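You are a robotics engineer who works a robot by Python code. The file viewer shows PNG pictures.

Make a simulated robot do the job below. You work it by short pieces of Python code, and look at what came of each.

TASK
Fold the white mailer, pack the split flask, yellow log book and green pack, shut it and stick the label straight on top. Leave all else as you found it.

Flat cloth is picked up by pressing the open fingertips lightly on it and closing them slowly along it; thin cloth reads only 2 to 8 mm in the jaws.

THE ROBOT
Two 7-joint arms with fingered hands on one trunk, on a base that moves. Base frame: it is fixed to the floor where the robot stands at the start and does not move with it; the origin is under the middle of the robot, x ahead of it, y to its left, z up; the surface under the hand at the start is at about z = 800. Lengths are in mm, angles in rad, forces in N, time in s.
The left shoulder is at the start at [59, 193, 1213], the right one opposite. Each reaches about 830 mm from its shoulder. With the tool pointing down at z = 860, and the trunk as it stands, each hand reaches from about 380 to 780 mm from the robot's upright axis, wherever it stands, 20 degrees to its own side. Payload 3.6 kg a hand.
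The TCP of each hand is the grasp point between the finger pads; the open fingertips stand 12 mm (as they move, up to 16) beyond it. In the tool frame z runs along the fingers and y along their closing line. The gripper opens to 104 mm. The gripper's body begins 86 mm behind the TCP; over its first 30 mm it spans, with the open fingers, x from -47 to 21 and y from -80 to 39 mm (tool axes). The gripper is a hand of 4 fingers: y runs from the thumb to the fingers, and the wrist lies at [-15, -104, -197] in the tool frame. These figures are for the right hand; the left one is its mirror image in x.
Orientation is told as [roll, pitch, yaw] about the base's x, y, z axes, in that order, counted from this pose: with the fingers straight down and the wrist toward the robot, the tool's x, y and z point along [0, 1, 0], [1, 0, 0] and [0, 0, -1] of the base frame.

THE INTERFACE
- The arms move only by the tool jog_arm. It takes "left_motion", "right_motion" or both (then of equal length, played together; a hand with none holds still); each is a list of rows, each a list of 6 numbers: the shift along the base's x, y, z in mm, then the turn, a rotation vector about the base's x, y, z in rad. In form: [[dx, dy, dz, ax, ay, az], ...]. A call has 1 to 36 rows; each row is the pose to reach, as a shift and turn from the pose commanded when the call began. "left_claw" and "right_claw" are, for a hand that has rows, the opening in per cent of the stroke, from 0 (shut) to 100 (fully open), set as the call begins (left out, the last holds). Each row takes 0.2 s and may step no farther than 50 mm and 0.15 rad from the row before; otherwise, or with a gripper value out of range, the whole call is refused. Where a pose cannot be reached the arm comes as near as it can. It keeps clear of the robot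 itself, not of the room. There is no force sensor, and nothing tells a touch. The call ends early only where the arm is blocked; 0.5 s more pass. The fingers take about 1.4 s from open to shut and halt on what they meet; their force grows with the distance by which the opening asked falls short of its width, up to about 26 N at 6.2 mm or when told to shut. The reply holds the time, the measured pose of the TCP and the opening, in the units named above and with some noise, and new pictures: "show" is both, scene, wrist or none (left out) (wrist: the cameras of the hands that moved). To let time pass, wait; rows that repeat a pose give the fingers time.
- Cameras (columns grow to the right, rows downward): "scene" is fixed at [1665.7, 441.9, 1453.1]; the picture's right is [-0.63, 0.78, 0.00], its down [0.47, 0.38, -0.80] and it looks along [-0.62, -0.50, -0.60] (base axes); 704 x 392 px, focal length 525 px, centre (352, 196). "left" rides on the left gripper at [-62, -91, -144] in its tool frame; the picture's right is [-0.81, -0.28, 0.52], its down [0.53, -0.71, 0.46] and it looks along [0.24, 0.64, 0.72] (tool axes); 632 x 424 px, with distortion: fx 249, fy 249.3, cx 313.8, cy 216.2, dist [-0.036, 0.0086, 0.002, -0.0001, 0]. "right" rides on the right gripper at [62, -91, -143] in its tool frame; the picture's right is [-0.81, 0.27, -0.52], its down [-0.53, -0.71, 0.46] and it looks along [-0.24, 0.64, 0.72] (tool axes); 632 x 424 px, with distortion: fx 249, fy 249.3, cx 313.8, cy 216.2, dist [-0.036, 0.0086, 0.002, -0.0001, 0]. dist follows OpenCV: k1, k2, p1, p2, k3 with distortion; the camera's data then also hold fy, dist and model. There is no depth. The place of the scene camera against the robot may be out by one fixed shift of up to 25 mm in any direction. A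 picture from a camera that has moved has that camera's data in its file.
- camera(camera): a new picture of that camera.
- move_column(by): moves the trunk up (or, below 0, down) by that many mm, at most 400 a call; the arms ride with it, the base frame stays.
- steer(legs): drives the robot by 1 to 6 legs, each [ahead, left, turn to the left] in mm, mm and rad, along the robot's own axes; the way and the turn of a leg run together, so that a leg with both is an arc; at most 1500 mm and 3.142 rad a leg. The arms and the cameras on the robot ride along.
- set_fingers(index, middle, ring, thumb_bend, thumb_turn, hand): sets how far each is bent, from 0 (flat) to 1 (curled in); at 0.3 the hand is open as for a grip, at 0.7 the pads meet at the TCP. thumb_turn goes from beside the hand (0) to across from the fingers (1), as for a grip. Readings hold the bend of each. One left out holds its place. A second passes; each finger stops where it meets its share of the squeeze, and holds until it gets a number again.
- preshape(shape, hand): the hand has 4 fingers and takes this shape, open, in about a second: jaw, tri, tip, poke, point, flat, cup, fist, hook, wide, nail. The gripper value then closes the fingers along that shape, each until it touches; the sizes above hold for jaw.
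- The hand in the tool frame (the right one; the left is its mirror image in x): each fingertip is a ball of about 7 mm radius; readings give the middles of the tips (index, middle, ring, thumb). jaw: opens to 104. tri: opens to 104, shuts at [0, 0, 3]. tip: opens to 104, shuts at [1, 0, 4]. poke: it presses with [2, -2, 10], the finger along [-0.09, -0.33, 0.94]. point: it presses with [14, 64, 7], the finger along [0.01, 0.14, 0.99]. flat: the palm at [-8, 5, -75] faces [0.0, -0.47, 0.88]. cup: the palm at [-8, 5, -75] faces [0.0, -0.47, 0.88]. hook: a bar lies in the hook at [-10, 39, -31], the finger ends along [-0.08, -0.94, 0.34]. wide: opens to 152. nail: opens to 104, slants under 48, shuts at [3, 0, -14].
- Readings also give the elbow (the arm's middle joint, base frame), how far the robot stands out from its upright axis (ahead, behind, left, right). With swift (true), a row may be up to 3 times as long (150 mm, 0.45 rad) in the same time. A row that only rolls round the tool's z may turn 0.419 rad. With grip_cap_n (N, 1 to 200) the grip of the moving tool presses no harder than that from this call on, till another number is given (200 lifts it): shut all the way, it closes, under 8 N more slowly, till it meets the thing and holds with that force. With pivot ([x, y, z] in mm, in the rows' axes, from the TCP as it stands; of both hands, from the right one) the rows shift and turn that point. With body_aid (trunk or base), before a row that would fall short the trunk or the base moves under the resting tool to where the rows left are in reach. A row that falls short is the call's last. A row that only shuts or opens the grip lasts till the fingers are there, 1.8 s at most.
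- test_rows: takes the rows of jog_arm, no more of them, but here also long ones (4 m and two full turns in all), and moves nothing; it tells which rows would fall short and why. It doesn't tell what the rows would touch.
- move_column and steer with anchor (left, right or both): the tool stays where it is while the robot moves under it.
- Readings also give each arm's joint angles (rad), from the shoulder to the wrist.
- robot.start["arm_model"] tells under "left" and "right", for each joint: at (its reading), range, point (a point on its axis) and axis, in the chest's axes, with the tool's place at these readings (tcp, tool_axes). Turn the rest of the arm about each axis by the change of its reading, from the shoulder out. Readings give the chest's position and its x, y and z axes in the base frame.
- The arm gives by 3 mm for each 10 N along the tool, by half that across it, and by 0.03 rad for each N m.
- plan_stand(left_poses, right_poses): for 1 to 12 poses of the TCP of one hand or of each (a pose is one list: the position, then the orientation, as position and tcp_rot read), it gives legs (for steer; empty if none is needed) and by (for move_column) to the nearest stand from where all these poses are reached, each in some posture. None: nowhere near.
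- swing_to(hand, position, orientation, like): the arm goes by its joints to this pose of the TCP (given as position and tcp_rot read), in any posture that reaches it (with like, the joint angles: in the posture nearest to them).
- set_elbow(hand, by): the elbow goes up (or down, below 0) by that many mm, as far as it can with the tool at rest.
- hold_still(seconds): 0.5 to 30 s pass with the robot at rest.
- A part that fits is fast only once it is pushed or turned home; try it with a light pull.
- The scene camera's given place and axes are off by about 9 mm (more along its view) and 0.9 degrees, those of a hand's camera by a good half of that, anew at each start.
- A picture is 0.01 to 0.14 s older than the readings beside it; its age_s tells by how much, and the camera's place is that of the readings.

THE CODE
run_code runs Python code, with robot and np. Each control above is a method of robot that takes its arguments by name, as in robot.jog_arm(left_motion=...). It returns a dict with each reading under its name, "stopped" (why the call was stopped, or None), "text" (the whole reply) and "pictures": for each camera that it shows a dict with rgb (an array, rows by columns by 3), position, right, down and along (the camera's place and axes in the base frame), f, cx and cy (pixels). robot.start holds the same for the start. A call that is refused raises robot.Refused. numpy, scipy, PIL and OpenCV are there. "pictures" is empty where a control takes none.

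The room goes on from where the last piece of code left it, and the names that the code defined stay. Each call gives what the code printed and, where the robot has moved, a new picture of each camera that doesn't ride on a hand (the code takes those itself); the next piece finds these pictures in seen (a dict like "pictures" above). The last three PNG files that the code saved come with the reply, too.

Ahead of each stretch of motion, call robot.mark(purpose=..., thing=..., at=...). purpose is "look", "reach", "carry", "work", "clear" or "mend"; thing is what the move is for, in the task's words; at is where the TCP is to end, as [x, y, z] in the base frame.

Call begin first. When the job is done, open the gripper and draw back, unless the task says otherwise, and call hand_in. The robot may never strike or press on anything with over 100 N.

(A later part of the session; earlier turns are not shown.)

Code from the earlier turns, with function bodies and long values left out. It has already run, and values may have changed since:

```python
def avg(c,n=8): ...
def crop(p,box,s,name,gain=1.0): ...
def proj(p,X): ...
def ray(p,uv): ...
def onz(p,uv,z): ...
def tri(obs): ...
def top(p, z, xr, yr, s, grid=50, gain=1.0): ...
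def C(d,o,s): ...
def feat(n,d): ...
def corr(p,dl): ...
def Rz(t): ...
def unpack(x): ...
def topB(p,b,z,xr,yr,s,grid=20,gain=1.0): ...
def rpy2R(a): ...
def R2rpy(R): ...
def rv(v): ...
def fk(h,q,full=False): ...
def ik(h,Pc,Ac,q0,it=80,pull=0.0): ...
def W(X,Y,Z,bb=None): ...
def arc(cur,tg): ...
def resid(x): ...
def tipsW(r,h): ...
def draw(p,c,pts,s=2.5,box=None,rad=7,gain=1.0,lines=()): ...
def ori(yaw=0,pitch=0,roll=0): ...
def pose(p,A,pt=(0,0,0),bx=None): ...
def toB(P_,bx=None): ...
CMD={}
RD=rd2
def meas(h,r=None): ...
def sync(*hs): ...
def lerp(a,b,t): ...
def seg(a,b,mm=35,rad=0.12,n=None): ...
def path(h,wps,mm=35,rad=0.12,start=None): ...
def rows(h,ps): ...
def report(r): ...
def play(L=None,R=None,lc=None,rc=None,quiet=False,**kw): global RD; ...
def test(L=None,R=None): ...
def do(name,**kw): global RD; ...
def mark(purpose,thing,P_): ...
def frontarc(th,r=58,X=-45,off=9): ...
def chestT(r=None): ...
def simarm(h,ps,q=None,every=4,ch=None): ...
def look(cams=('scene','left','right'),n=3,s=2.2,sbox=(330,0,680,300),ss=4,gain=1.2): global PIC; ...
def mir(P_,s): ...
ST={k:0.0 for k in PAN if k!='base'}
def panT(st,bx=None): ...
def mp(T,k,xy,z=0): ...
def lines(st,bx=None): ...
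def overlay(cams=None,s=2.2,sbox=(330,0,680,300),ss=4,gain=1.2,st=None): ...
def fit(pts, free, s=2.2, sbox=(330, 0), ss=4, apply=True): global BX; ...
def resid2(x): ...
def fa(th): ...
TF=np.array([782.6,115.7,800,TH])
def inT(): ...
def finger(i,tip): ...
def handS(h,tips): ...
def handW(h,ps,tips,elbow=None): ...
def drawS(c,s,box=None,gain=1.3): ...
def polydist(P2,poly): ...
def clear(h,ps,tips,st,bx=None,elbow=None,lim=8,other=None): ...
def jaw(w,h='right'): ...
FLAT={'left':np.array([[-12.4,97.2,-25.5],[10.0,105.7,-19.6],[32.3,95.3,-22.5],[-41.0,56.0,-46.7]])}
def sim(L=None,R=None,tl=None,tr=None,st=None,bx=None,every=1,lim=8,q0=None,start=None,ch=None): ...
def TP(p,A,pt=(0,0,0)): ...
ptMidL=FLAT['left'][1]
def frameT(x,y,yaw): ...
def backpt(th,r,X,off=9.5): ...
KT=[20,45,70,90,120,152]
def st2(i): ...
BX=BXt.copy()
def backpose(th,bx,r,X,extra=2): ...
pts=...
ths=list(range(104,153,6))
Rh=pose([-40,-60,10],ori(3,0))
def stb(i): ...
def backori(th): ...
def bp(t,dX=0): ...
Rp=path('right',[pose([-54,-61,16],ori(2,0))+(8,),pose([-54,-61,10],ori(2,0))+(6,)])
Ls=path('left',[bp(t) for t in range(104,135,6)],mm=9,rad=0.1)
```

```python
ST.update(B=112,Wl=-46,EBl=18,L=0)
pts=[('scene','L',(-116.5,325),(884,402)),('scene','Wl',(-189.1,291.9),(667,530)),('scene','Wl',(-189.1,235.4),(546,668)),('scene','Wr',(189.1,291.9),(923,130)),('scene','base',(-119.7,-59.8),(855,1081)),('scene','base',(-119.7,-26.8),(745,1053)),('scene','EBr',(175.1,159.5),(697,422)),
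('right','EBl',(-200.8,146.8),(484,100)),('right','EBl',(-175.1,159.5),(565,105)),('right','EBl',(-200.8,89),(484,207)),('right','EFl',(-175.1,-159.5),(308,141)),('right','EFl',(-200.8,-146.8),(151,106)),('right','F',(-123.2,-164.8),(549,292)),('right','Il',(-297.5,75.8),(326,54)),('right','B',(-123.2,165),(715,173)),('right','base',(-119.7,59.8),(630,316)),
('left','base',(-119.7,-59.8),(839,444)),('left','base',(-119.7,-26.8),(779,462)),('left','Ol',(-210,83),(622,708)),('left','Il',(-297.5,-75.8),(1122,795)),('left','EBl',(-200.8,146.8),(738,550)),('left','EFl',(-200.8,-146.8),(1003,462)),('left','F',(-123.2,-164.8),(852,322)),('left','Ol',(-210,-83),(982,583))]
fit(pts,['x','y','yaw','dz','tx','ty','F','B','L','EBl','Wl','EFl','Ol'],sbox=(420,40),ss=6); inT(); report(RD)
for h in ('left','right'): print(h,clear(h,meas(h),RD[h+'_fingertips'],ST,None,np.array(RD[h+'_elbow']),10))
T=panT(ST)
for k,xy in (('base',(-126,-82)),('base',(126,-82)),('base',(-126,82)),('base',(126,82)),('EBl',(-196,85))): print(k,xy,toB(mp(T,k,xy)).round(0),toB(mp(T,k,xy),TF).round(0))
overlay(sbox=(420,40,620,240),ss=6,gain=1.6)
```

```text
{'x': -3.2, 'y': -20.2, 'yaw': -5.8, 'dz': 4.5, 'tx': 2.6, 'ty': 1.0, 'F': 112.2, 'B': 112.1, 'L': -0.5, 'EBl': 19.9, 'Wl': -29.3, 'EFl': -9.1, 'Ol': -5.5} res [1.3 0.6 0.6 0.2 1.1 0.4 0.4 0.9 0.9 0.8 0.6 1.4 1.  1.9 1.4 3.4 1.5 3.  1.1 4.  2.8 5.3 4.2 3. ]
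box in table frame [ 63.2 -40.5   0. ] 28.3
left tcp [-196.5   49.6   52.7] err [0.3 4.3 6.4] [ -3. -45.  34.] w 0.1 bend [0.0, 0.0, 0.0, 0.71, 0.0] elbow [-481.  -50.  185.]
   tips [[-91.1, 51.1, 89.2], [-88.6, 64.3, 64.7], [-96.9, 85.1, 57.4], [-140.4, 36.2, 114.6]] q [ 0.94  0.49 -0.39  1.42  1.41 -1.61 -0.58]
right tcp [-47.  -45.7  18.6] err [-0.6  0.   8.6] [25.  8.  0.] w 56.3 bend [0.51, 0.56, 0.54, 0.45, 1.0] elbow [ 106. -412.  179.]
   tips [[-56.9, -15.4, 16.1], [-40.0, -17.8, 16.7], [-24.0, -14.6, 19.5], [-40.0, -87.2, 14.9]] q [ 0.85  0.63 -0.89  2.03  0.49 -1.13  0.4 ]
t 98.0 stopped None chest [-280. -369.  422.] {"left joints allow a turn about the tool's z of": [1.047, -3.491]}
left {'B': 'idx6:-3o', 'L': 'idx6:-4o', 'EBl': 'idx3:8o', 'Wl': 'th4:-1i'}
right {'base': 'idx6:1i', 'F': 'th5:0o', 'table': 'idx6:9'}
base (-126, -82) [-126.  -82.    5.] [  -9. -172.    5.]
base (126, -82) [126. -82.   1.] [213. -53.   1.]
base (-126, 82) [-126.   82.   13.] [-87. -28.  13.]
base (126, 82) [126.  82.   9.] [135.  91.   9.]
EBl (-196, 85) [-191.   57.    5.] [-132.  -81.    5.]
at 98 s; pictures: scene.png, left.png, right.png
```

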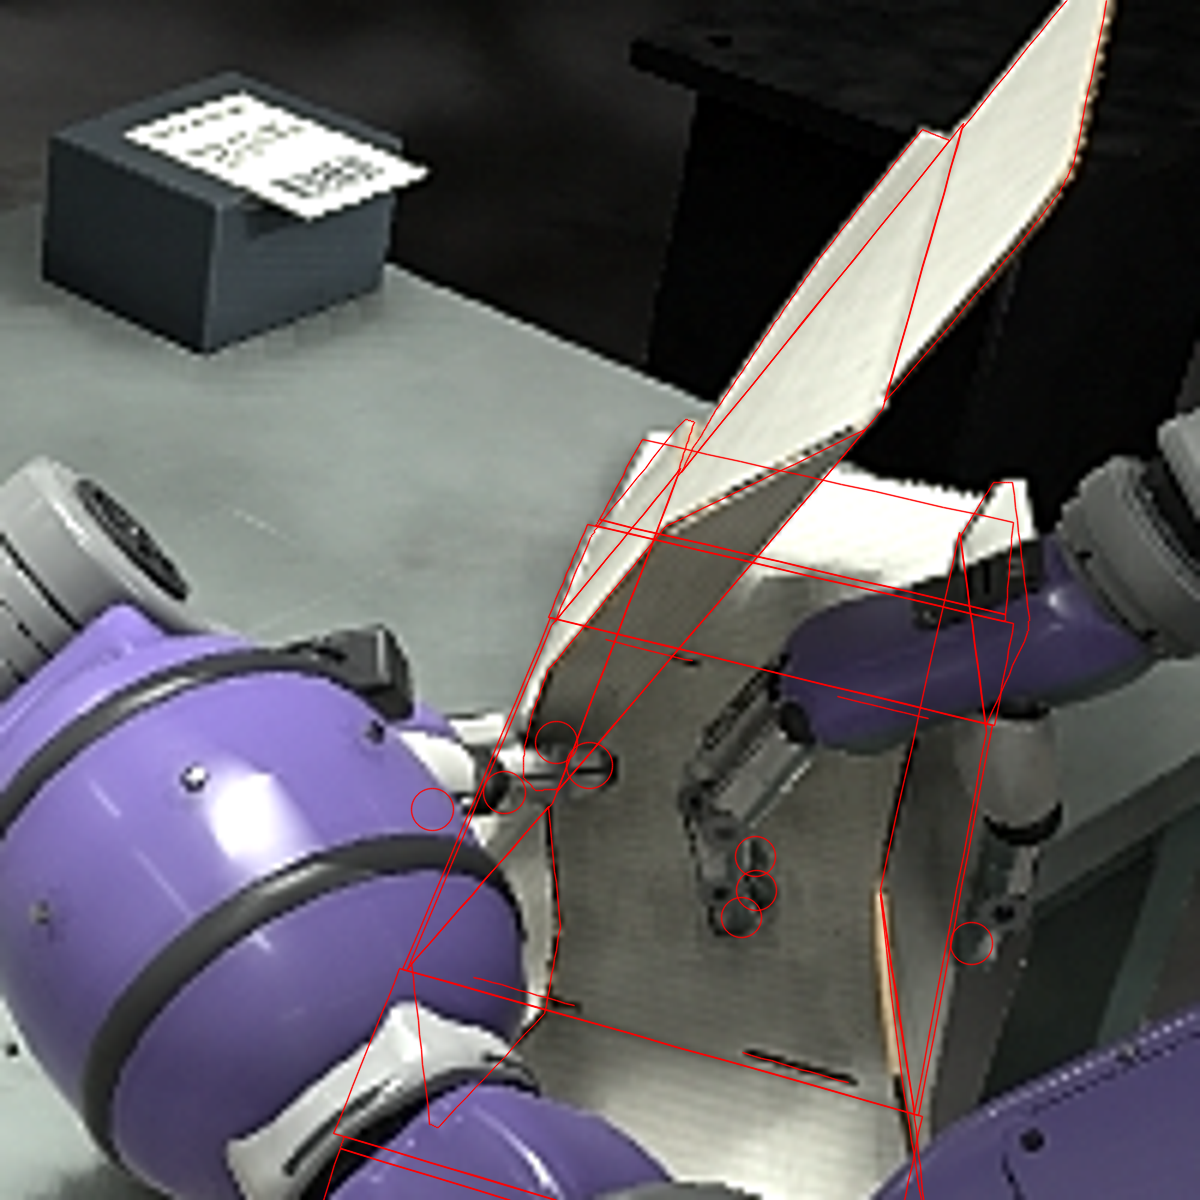

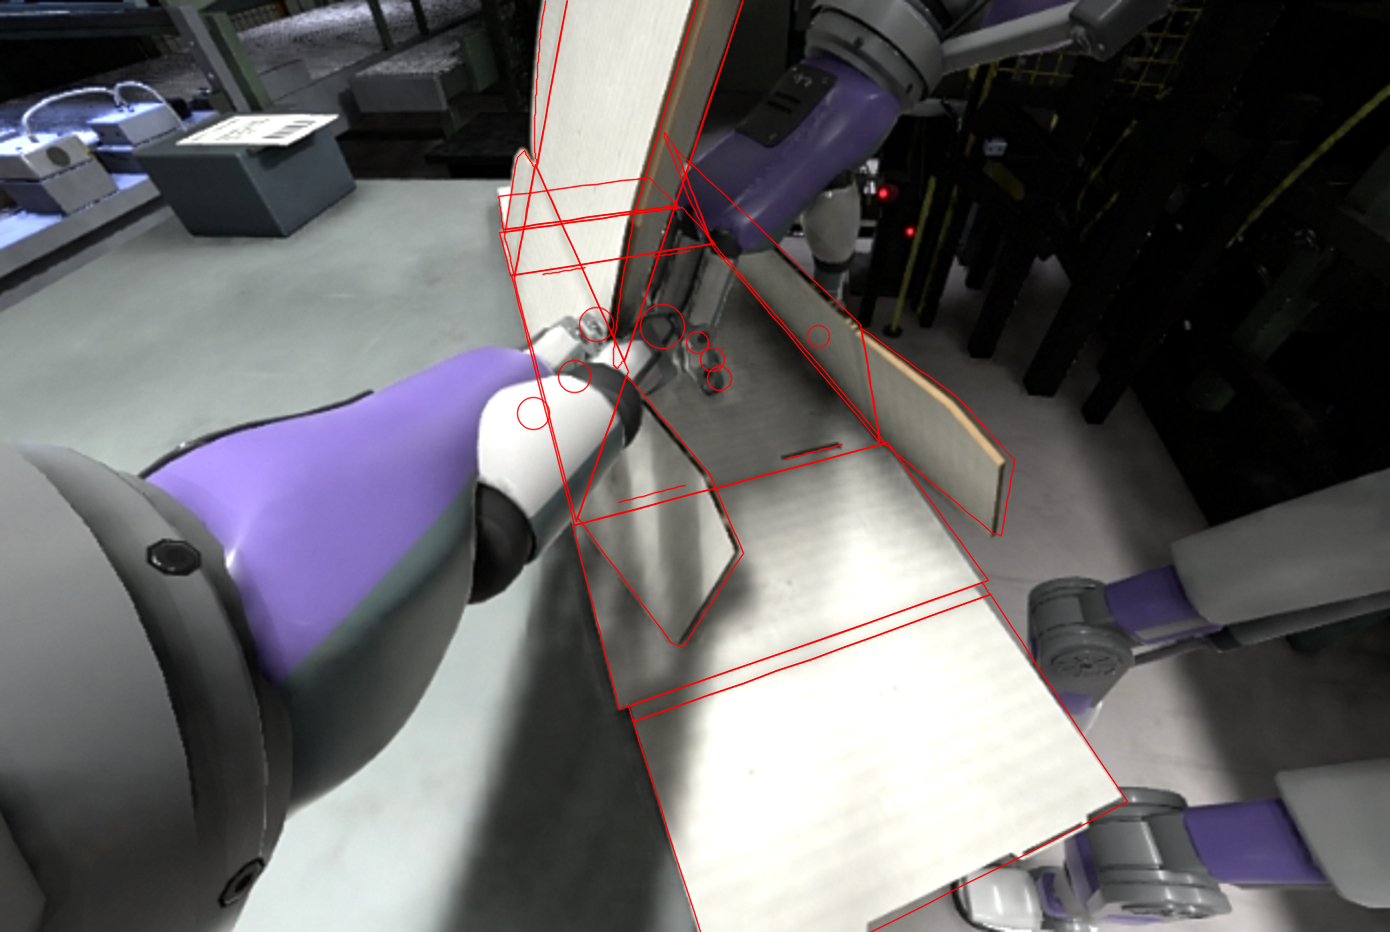

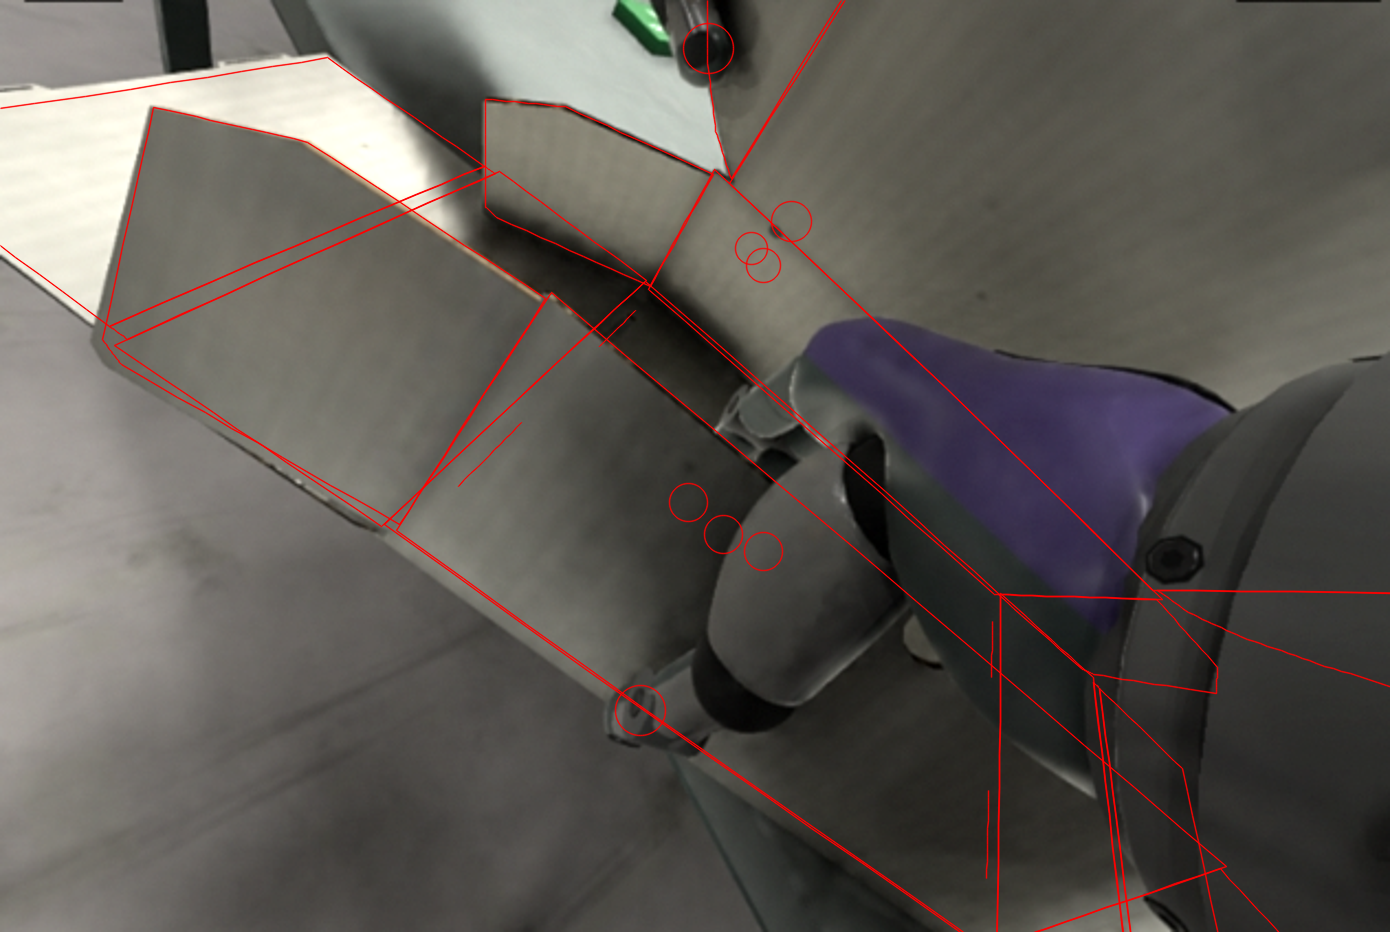

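```python
th_t=np.array([0,-36,6.])
pt=toB(CMD['right'][0]+CMD['right'][1]@th_t)
A=Rz(-BX[3])@CMD['right'][1]
Rn=pose(pt+[0,1,0],rv([np.radians(6),0,0])@A,th_t)
def bp(t): 
    p,A=backpose(t,BX,np.interp(t,[112,135,155],[70,64,62]),-90,extra=0); return p+[0,0,6],A
print(toB(CMD['left'][0]+CMD['left'][1]@ptMidL),[toB(bp(t)[0]+bp(t)[1]@ptMidL).round(0) for t in (124,130,140,150)])
Ls=path('left',[bp(t) for t in range(130,149,6)],mm=6,rad=0.06)
Rp=path('right',[Rn],mm=2,rad=0.03)
print(len(Ls),len(Rp))
mark('work','white mailer',Ls[-1])
play(L=Ls,R=Rp)
ST.update(B=132,L=-8)
look(); overlay(sbox=(420,40,620,240),ss=6,gain=1.6)
```

```text
[-89.47  54.91  53.38] [array([-90.,  53.,  68.]), array([-90.,  47.,  63.]), array([-90.,  39.,  55.]), array([-90.,  32.,  46.])]
5 4
left tcp [-198.2   38.5   47.7] err [-0.3  3.8  3.5] [ -0. -31.  21.] w 96.2 bend [0.11, 0.0, 0.0, 0.7, 0.0] elbow [-477.  -47.  185.]
   tips [[-113.6, 22.6, 59.4], [-89.1, 40.4, 54.1], [-95.2, 62.8, 49.5], [-141.9, 13.3, 104.4]] q [ 0.96  0.49 -0.45  1.49  1.35 -1.65 -0.6 ]
right tcp [-47.3 -47.9  13.7] err [-0.9 -2.4  0. ] [-5. -3.  0.] w 46.6 bend [0.59, 0.57, 0.57, 0.5, 1.0] elbow [ 106. -430.  176.]
   tips [[-56.8, -25.7, 13.1], [-39.8, -22.4, 14.0], [-24.3, -20.9, 16.2], [-41.2, -85.3, 8.0]] q [ 0.78  0.66 -0.88  2.06  0.41 -1.04  0.42]
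t 99.6 stopped None chest [-279. -369.  421.] {"left joints allow a turn about the tool's z of": [1.222, -3.84], "right joints allow a turn about the tool's z of": [2.094, -3.84]}
at 101 s; pictures: scene, scene.png, left.png, right.png
```

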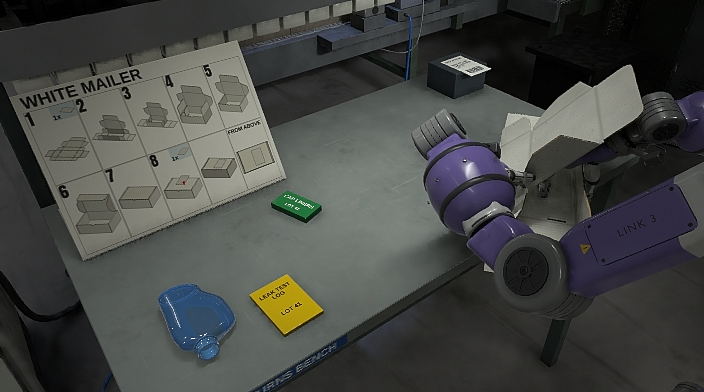

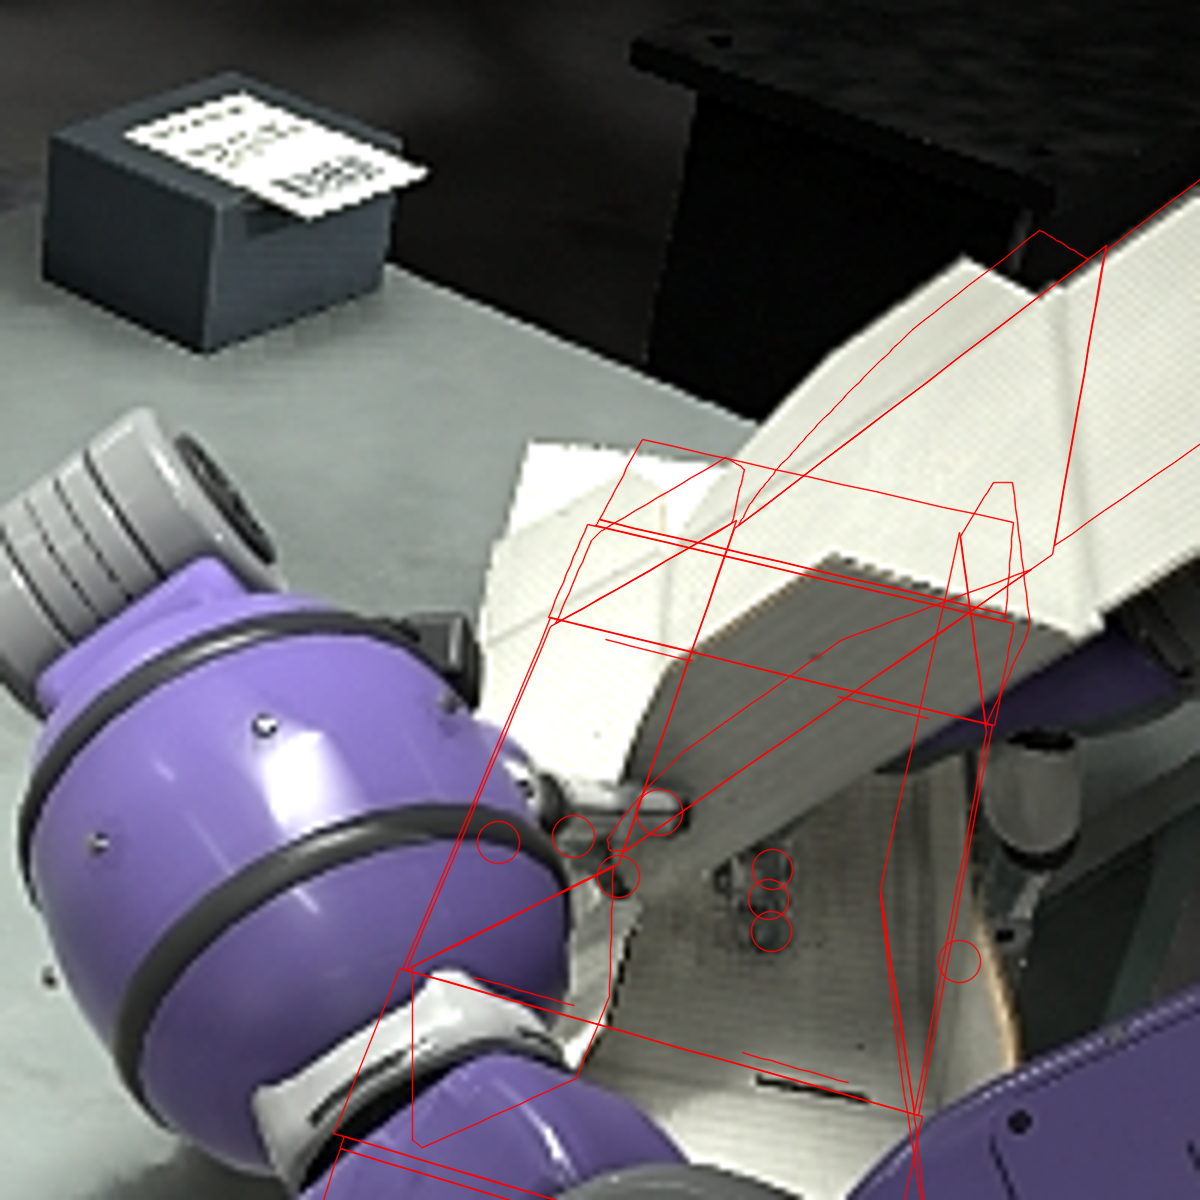

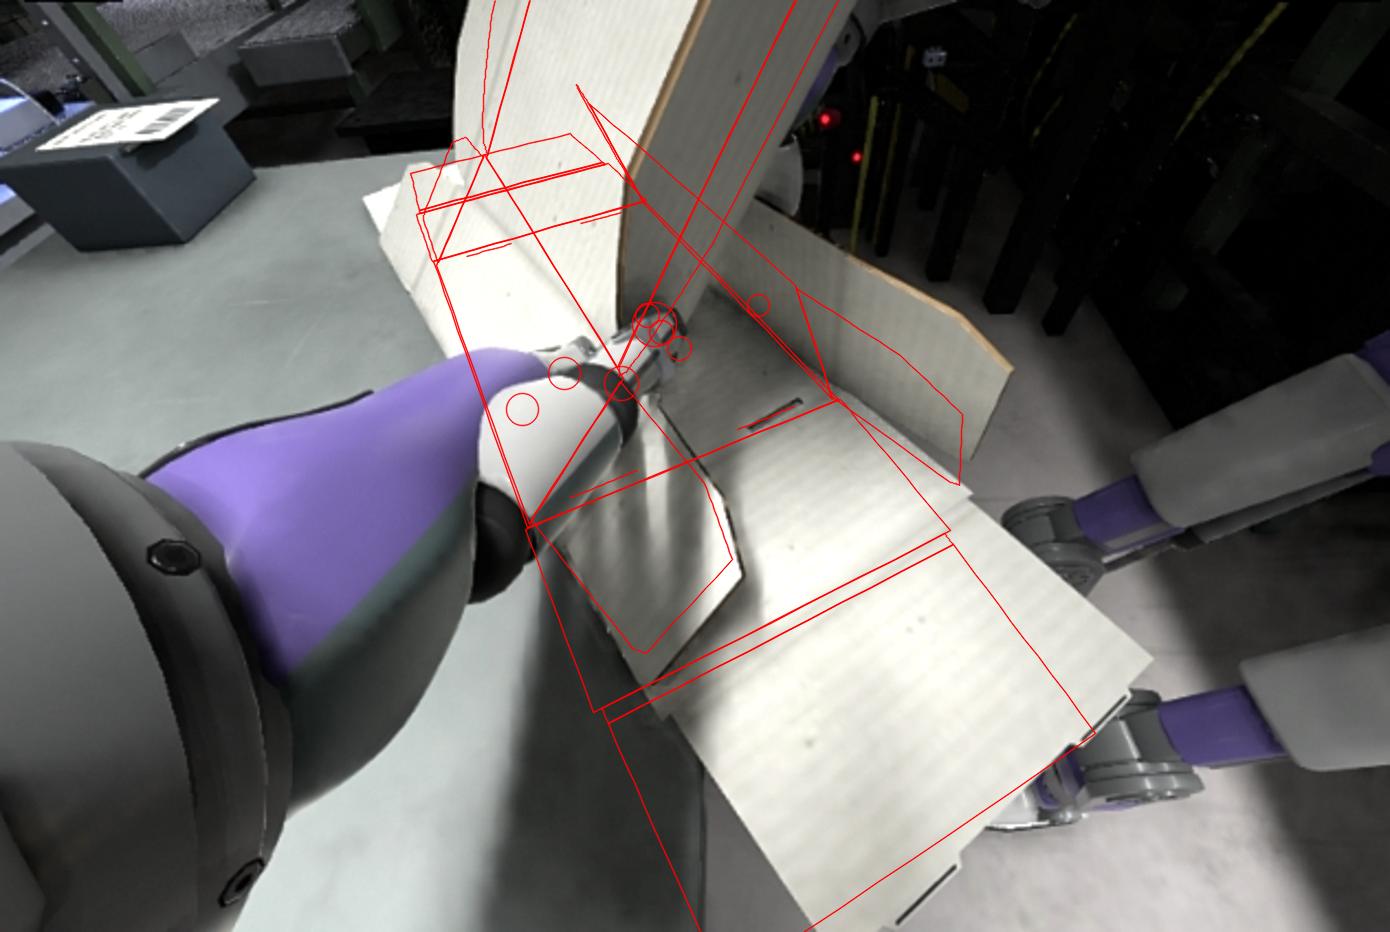

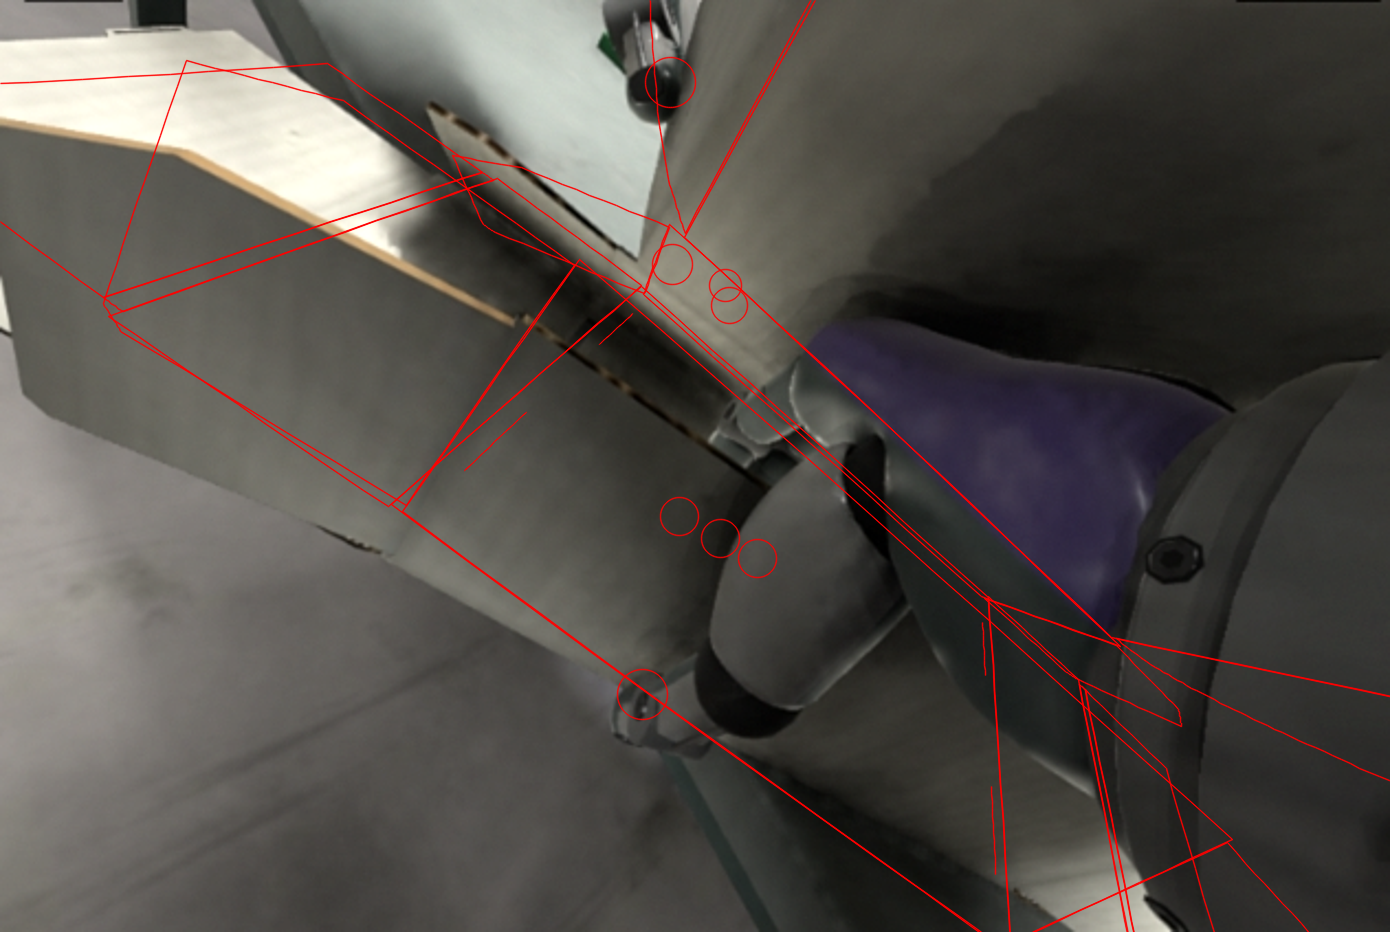

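```python
ST.update(B=135,Wl=-46,EBl=0,L=-3,F=95,tx=0,ty=0,dz=0,Ol=0)
pts=[('scene','L',(-116.5,325),(1093,634)),('scene','Wl',(-189.1,291.9),(832,557)),('scene','Wl',(-189.1,235.4),(676,657)),('scene','Wr',(189.1,291.9),(965,258)),('scene','Wr',(189.1,235.4),(832,354)),('scene','base',(-119.7,-59.8),(868,1100)),('scene','base',(-119.7,-26.8),(757,1080)),('scene','Ir',(297.5,75.8),(528,443)),('scene','L',(116.5,325),(1055,286)),
('right','EBl',(-200.8,146.8),(430,101)),('right','EFl',(-175.1,-159.5),(188,150)),('right','F',(-123.2,-164.8),(523,313)),('right','Il',(-297.5,75.8),(232,31)),('right','B',(-123.2,165),(620,245)),
('left','base',(-119.7,-59.8),(801,401)),('left','base',(-119.7,-26.8),(749,428)),('left','Ol',(-210,83),(664,720)),('left','Il',(-297.5,-75.8),(1153,657)),('left','EBl',(-200.8,146.8),(742,575)),('left','EFl',(-200.8,-146.8),(1012,372)),('left','EFl',(-175.1,-159.5),(961,320)),('left','Ol',(-210,-83),(972,493)),('left','Ir',(297.5,75.8),(362,198))]
fit(pts,['x','y','yaw','dz','tx','ty','F','B','L','EBl','Wl','EFl'],sbox=(420,40),ss=6); inT(); report(RD)
for h in ('left','right'): print(h,clear(h,meas(h),RD[h+'_fingertips'],ST,None,np.array(RD[h+'_elbow']),10))
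overlay(sbox=(420,40,660,280),ss=5,gain=1.4)
```

```text
{'x': -5.0, 'y': 7.9, 'yaw': 7.6, 'dz': 0.7, 'tx': 0.0, 'ty': -0.2, 'F': 93.4, 'B': 137.1, 'L': -5.9, 'EBl': -4.7, 'Wl': -76.9, 'EFl': -7.1} res [2.7 2.3 0.6 0.7 1.  1.8 1.8 0.9 0.9 0.9 1.  1.1 1.7 0.5 0.5 1.7 2.  3.9 4.  3.2 2.7 1.7 0.4]
box in table frame [ 55.1 -35.9   0. ] 35.9
left tcp [-187.5   55.9   47.7] err [0.2 3.8 3.5] [ -4. -31.  21.] w 96.2 bend [0.11, 0.0, 0.0, 0.7, 0.0] elbow [-475.    8.  185.]
   tips [[-105.7, 28.9, 59.4], [-79.1, 43.3, 54.1], [-82.2, 66.3, 49.5], [-135.0, 23.5, 104.4]] q [ 0.96  0.49 -0.45  1.49  1.35 -1.65 -0.6 ]
right tcp [-49.4 -49.7  13.7] err [-1.2 -2.3  0. ] [-6. -2.  0.] w 46.6 bend [0.59, 0.57, 0.57, 0.5, 1.0] elbow [  52. -449.  176.]
   tips [[-55.8, -26.5, 13.1], [-38.5, -25.4, 14.0], [-23.0, -26.0, 16.2], [-48.2, -87.6, 8.0]] q [ 0.78  0.66 -0.88  2.06  0.41 -1.04  0.42]
t 99.6 stopped None chest [-322. -337.  421.] {"left joints allow a turn about the tool's z of": [1.222, -3.84], "right joints allow a turn about the tool's z of": [2.094, -3.84]}
left {'B': 'idx6:-2o', 'L': 'idx6:-1o', 'Wl': 'th6:0i'}
right {'base': 'th6:-2i', 'F': 'th5:-3o', 'L': 'mid0:6i', 'T': 'wrist:6i', 'table': 'idx6:6'}
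at 101 s; pictures: scene.png, left.png, right.png
```

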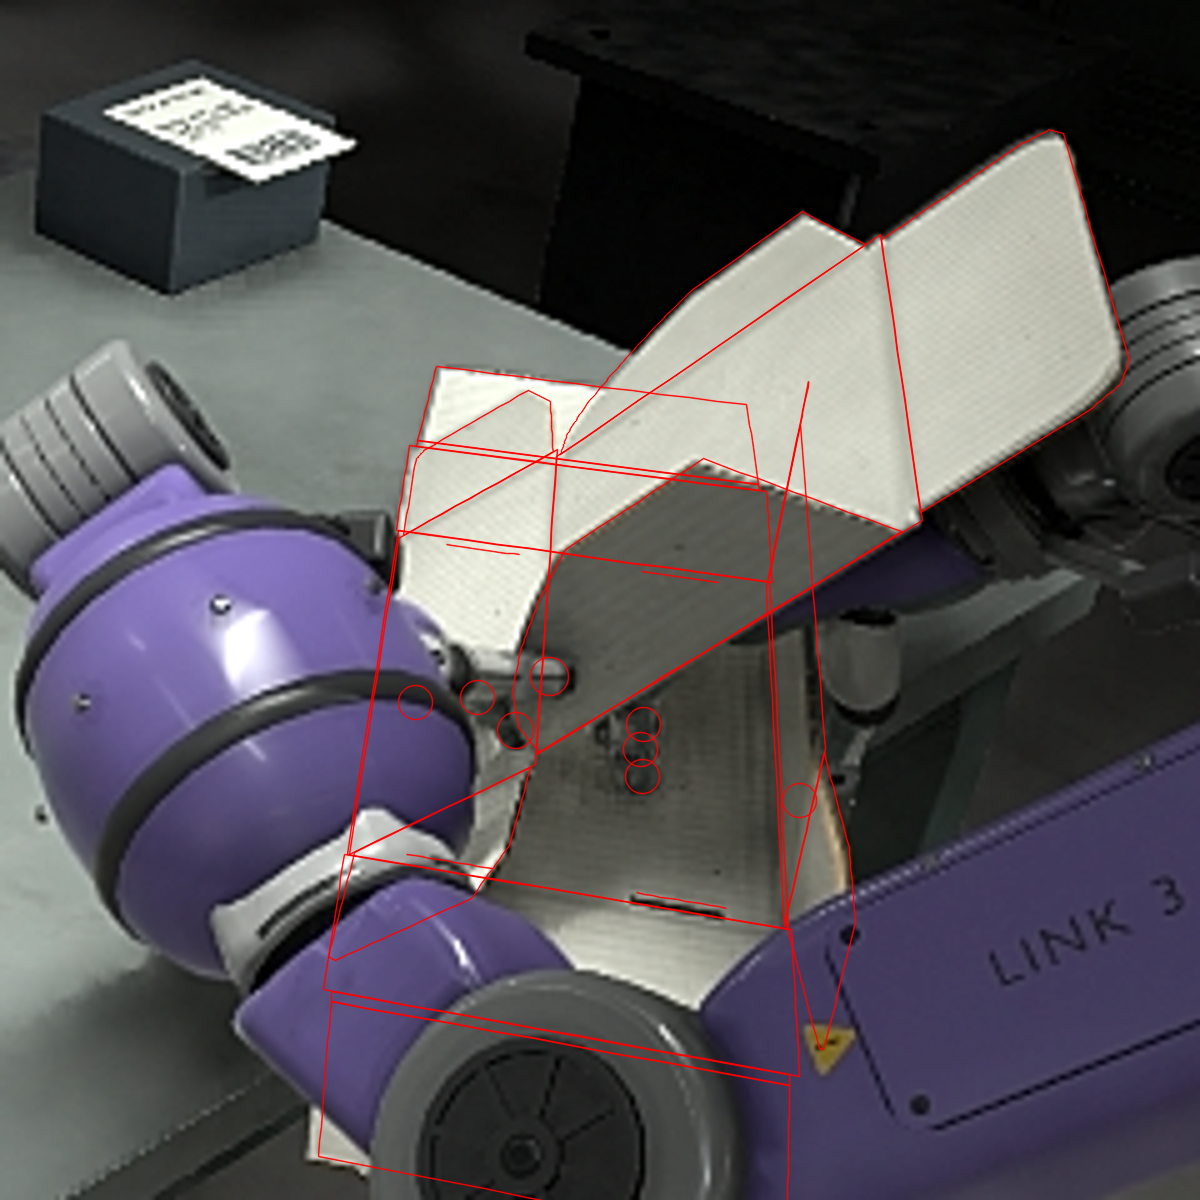

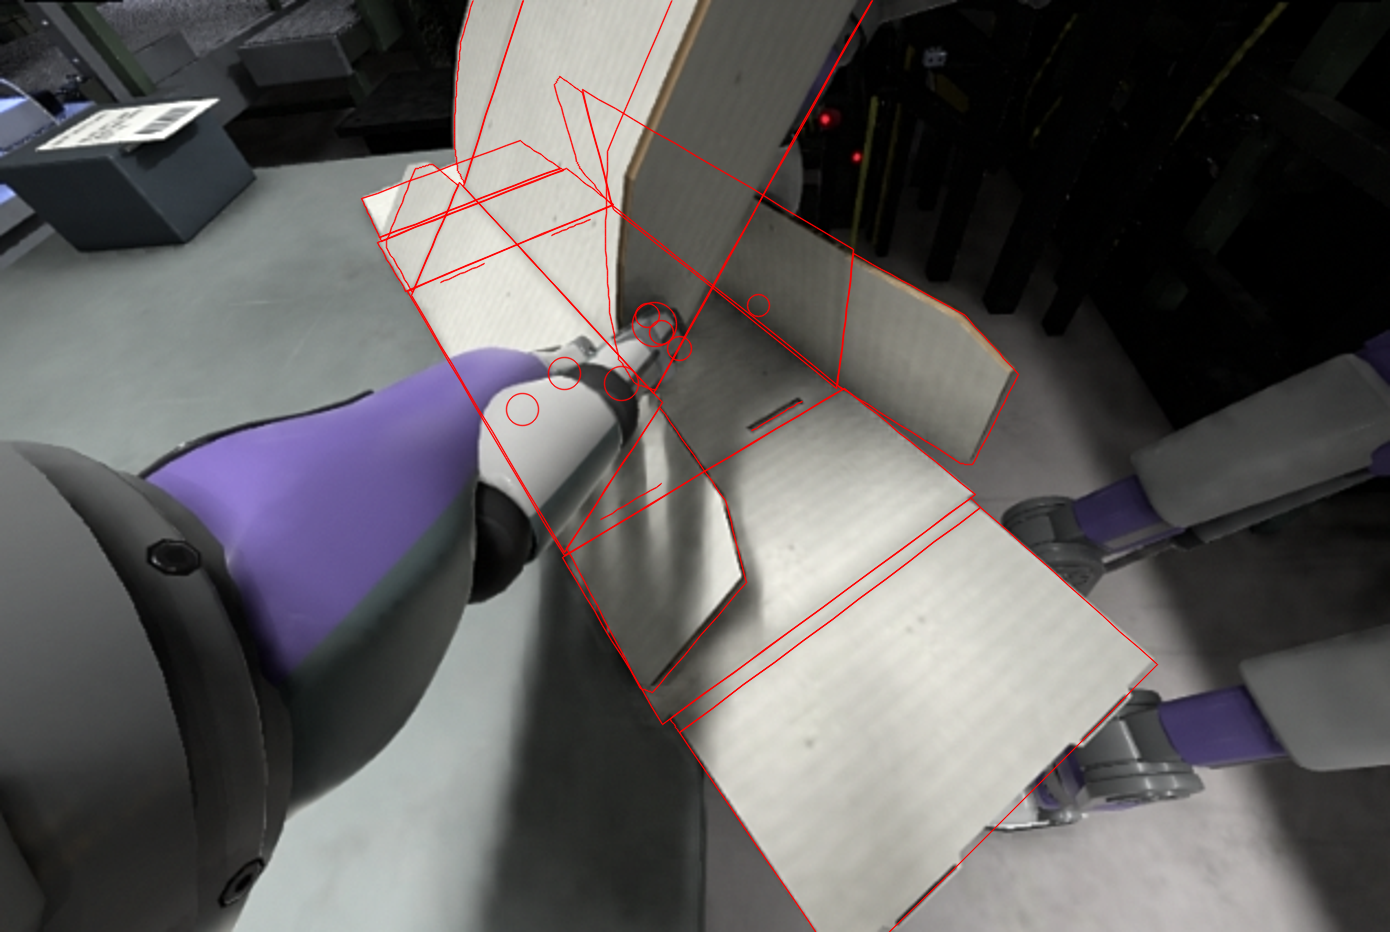

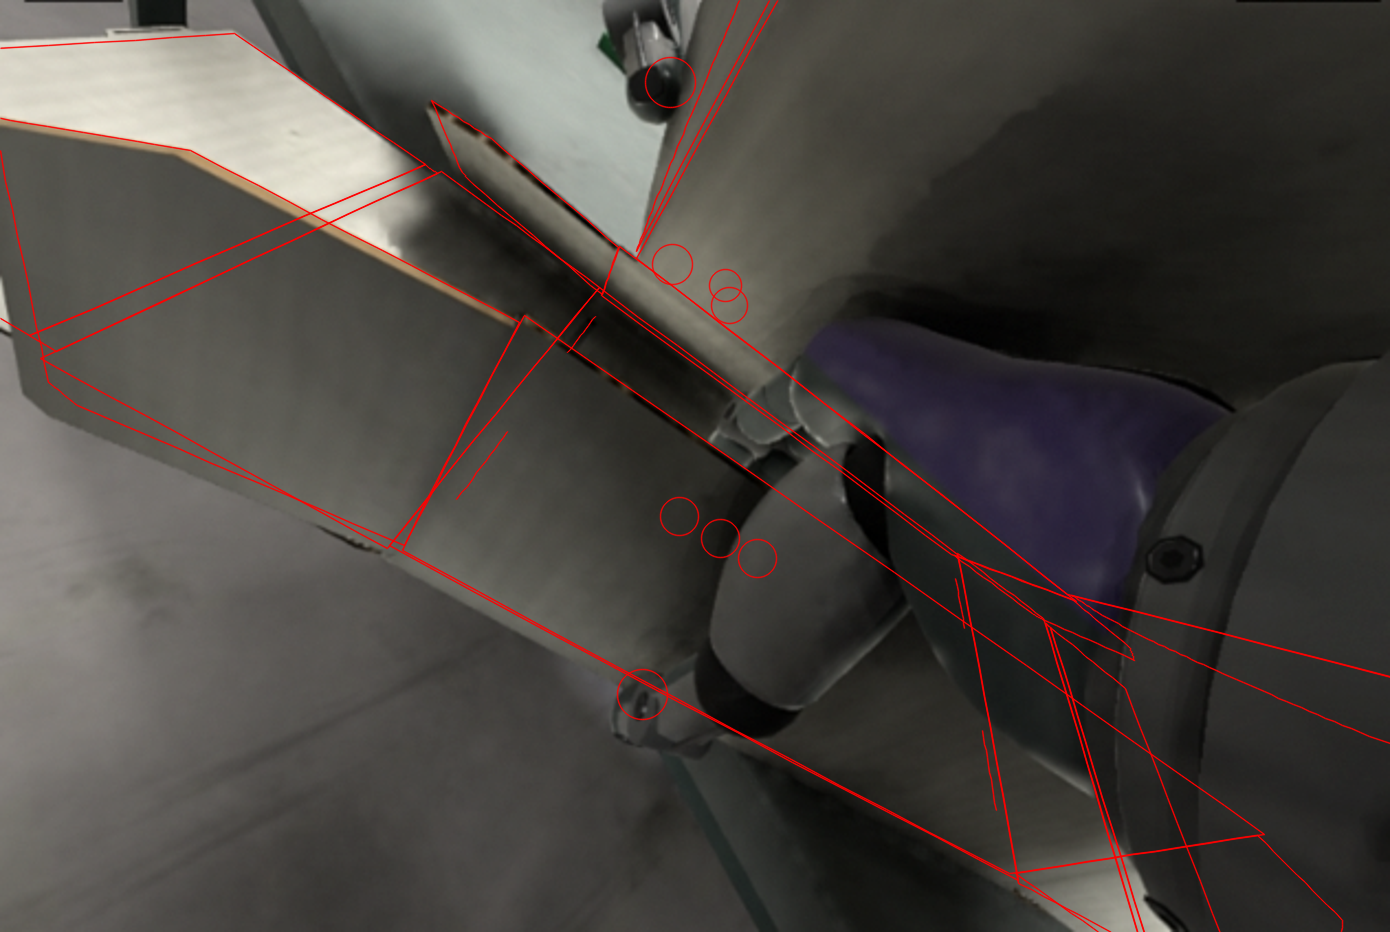

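```python
def shiftB(ps,d): return (ps[0]+Rz(BX[3])@np.array(d,float),ps[1])
Rp=path('right',[shiftB(CMD['right'],[0,0,-4])],mm=2)
Ls=[CMD['left']]+path('left',[shiftB(CMD['left'],[-4,-4,-15])],mm=4)
mark('work','white mailer',Ls[-1])
play(L=Ls,R=Rp)
ST.update(B=147,L=-20)
look(); overlay(sbox=(420,40,660,280),ss=5,gain=1.4)
```

```text
left tcp [-191.7   52.2   33.1] err [-0.1  4.1  3.9] [ -7. -45.  20.] w 0.0 bend [0.0, 0.0, 0.0, 0.32, 0.0] elbow [-485.    0.  180.]
   tips [[-94.8, 25.2, 60.6], [-79.7, 41.4, 45.1], [-86.5, 62.5, 36.4], [-139.0, 20.2, 90.0]] q [ 0.92  0.5  -0.45  1.48  1.35 -1.61 -0.63]
right tcp [-47.3 -49.2  11.7] err [ 0.8 -1.7  2. ] [8. 0. 1.] w 51.7 bend [0.55, 0.56, 0.57, 0.47, 1.0] elbow [  49. -450.  174.]
   tips [[-53.8, -22.9, 11.2], [-36.6, -23.0, 12.6], [-20.9, -25.4, 14.4], [-46.6, -88.5, 4.2]] q [ 0.77  0.66 -0.88  2.06  0.4  -1.02  0.41]
t 102.5 stopped None chest [-322. -337.  422.] {"left joints allow a turn about the tool's z of": [1.222, -3.84], "right joints allow a turn about the tool's z of": [2.094, -3.84]}
at 103 s; pictures: scene, scene.png, left.png, right.png
```

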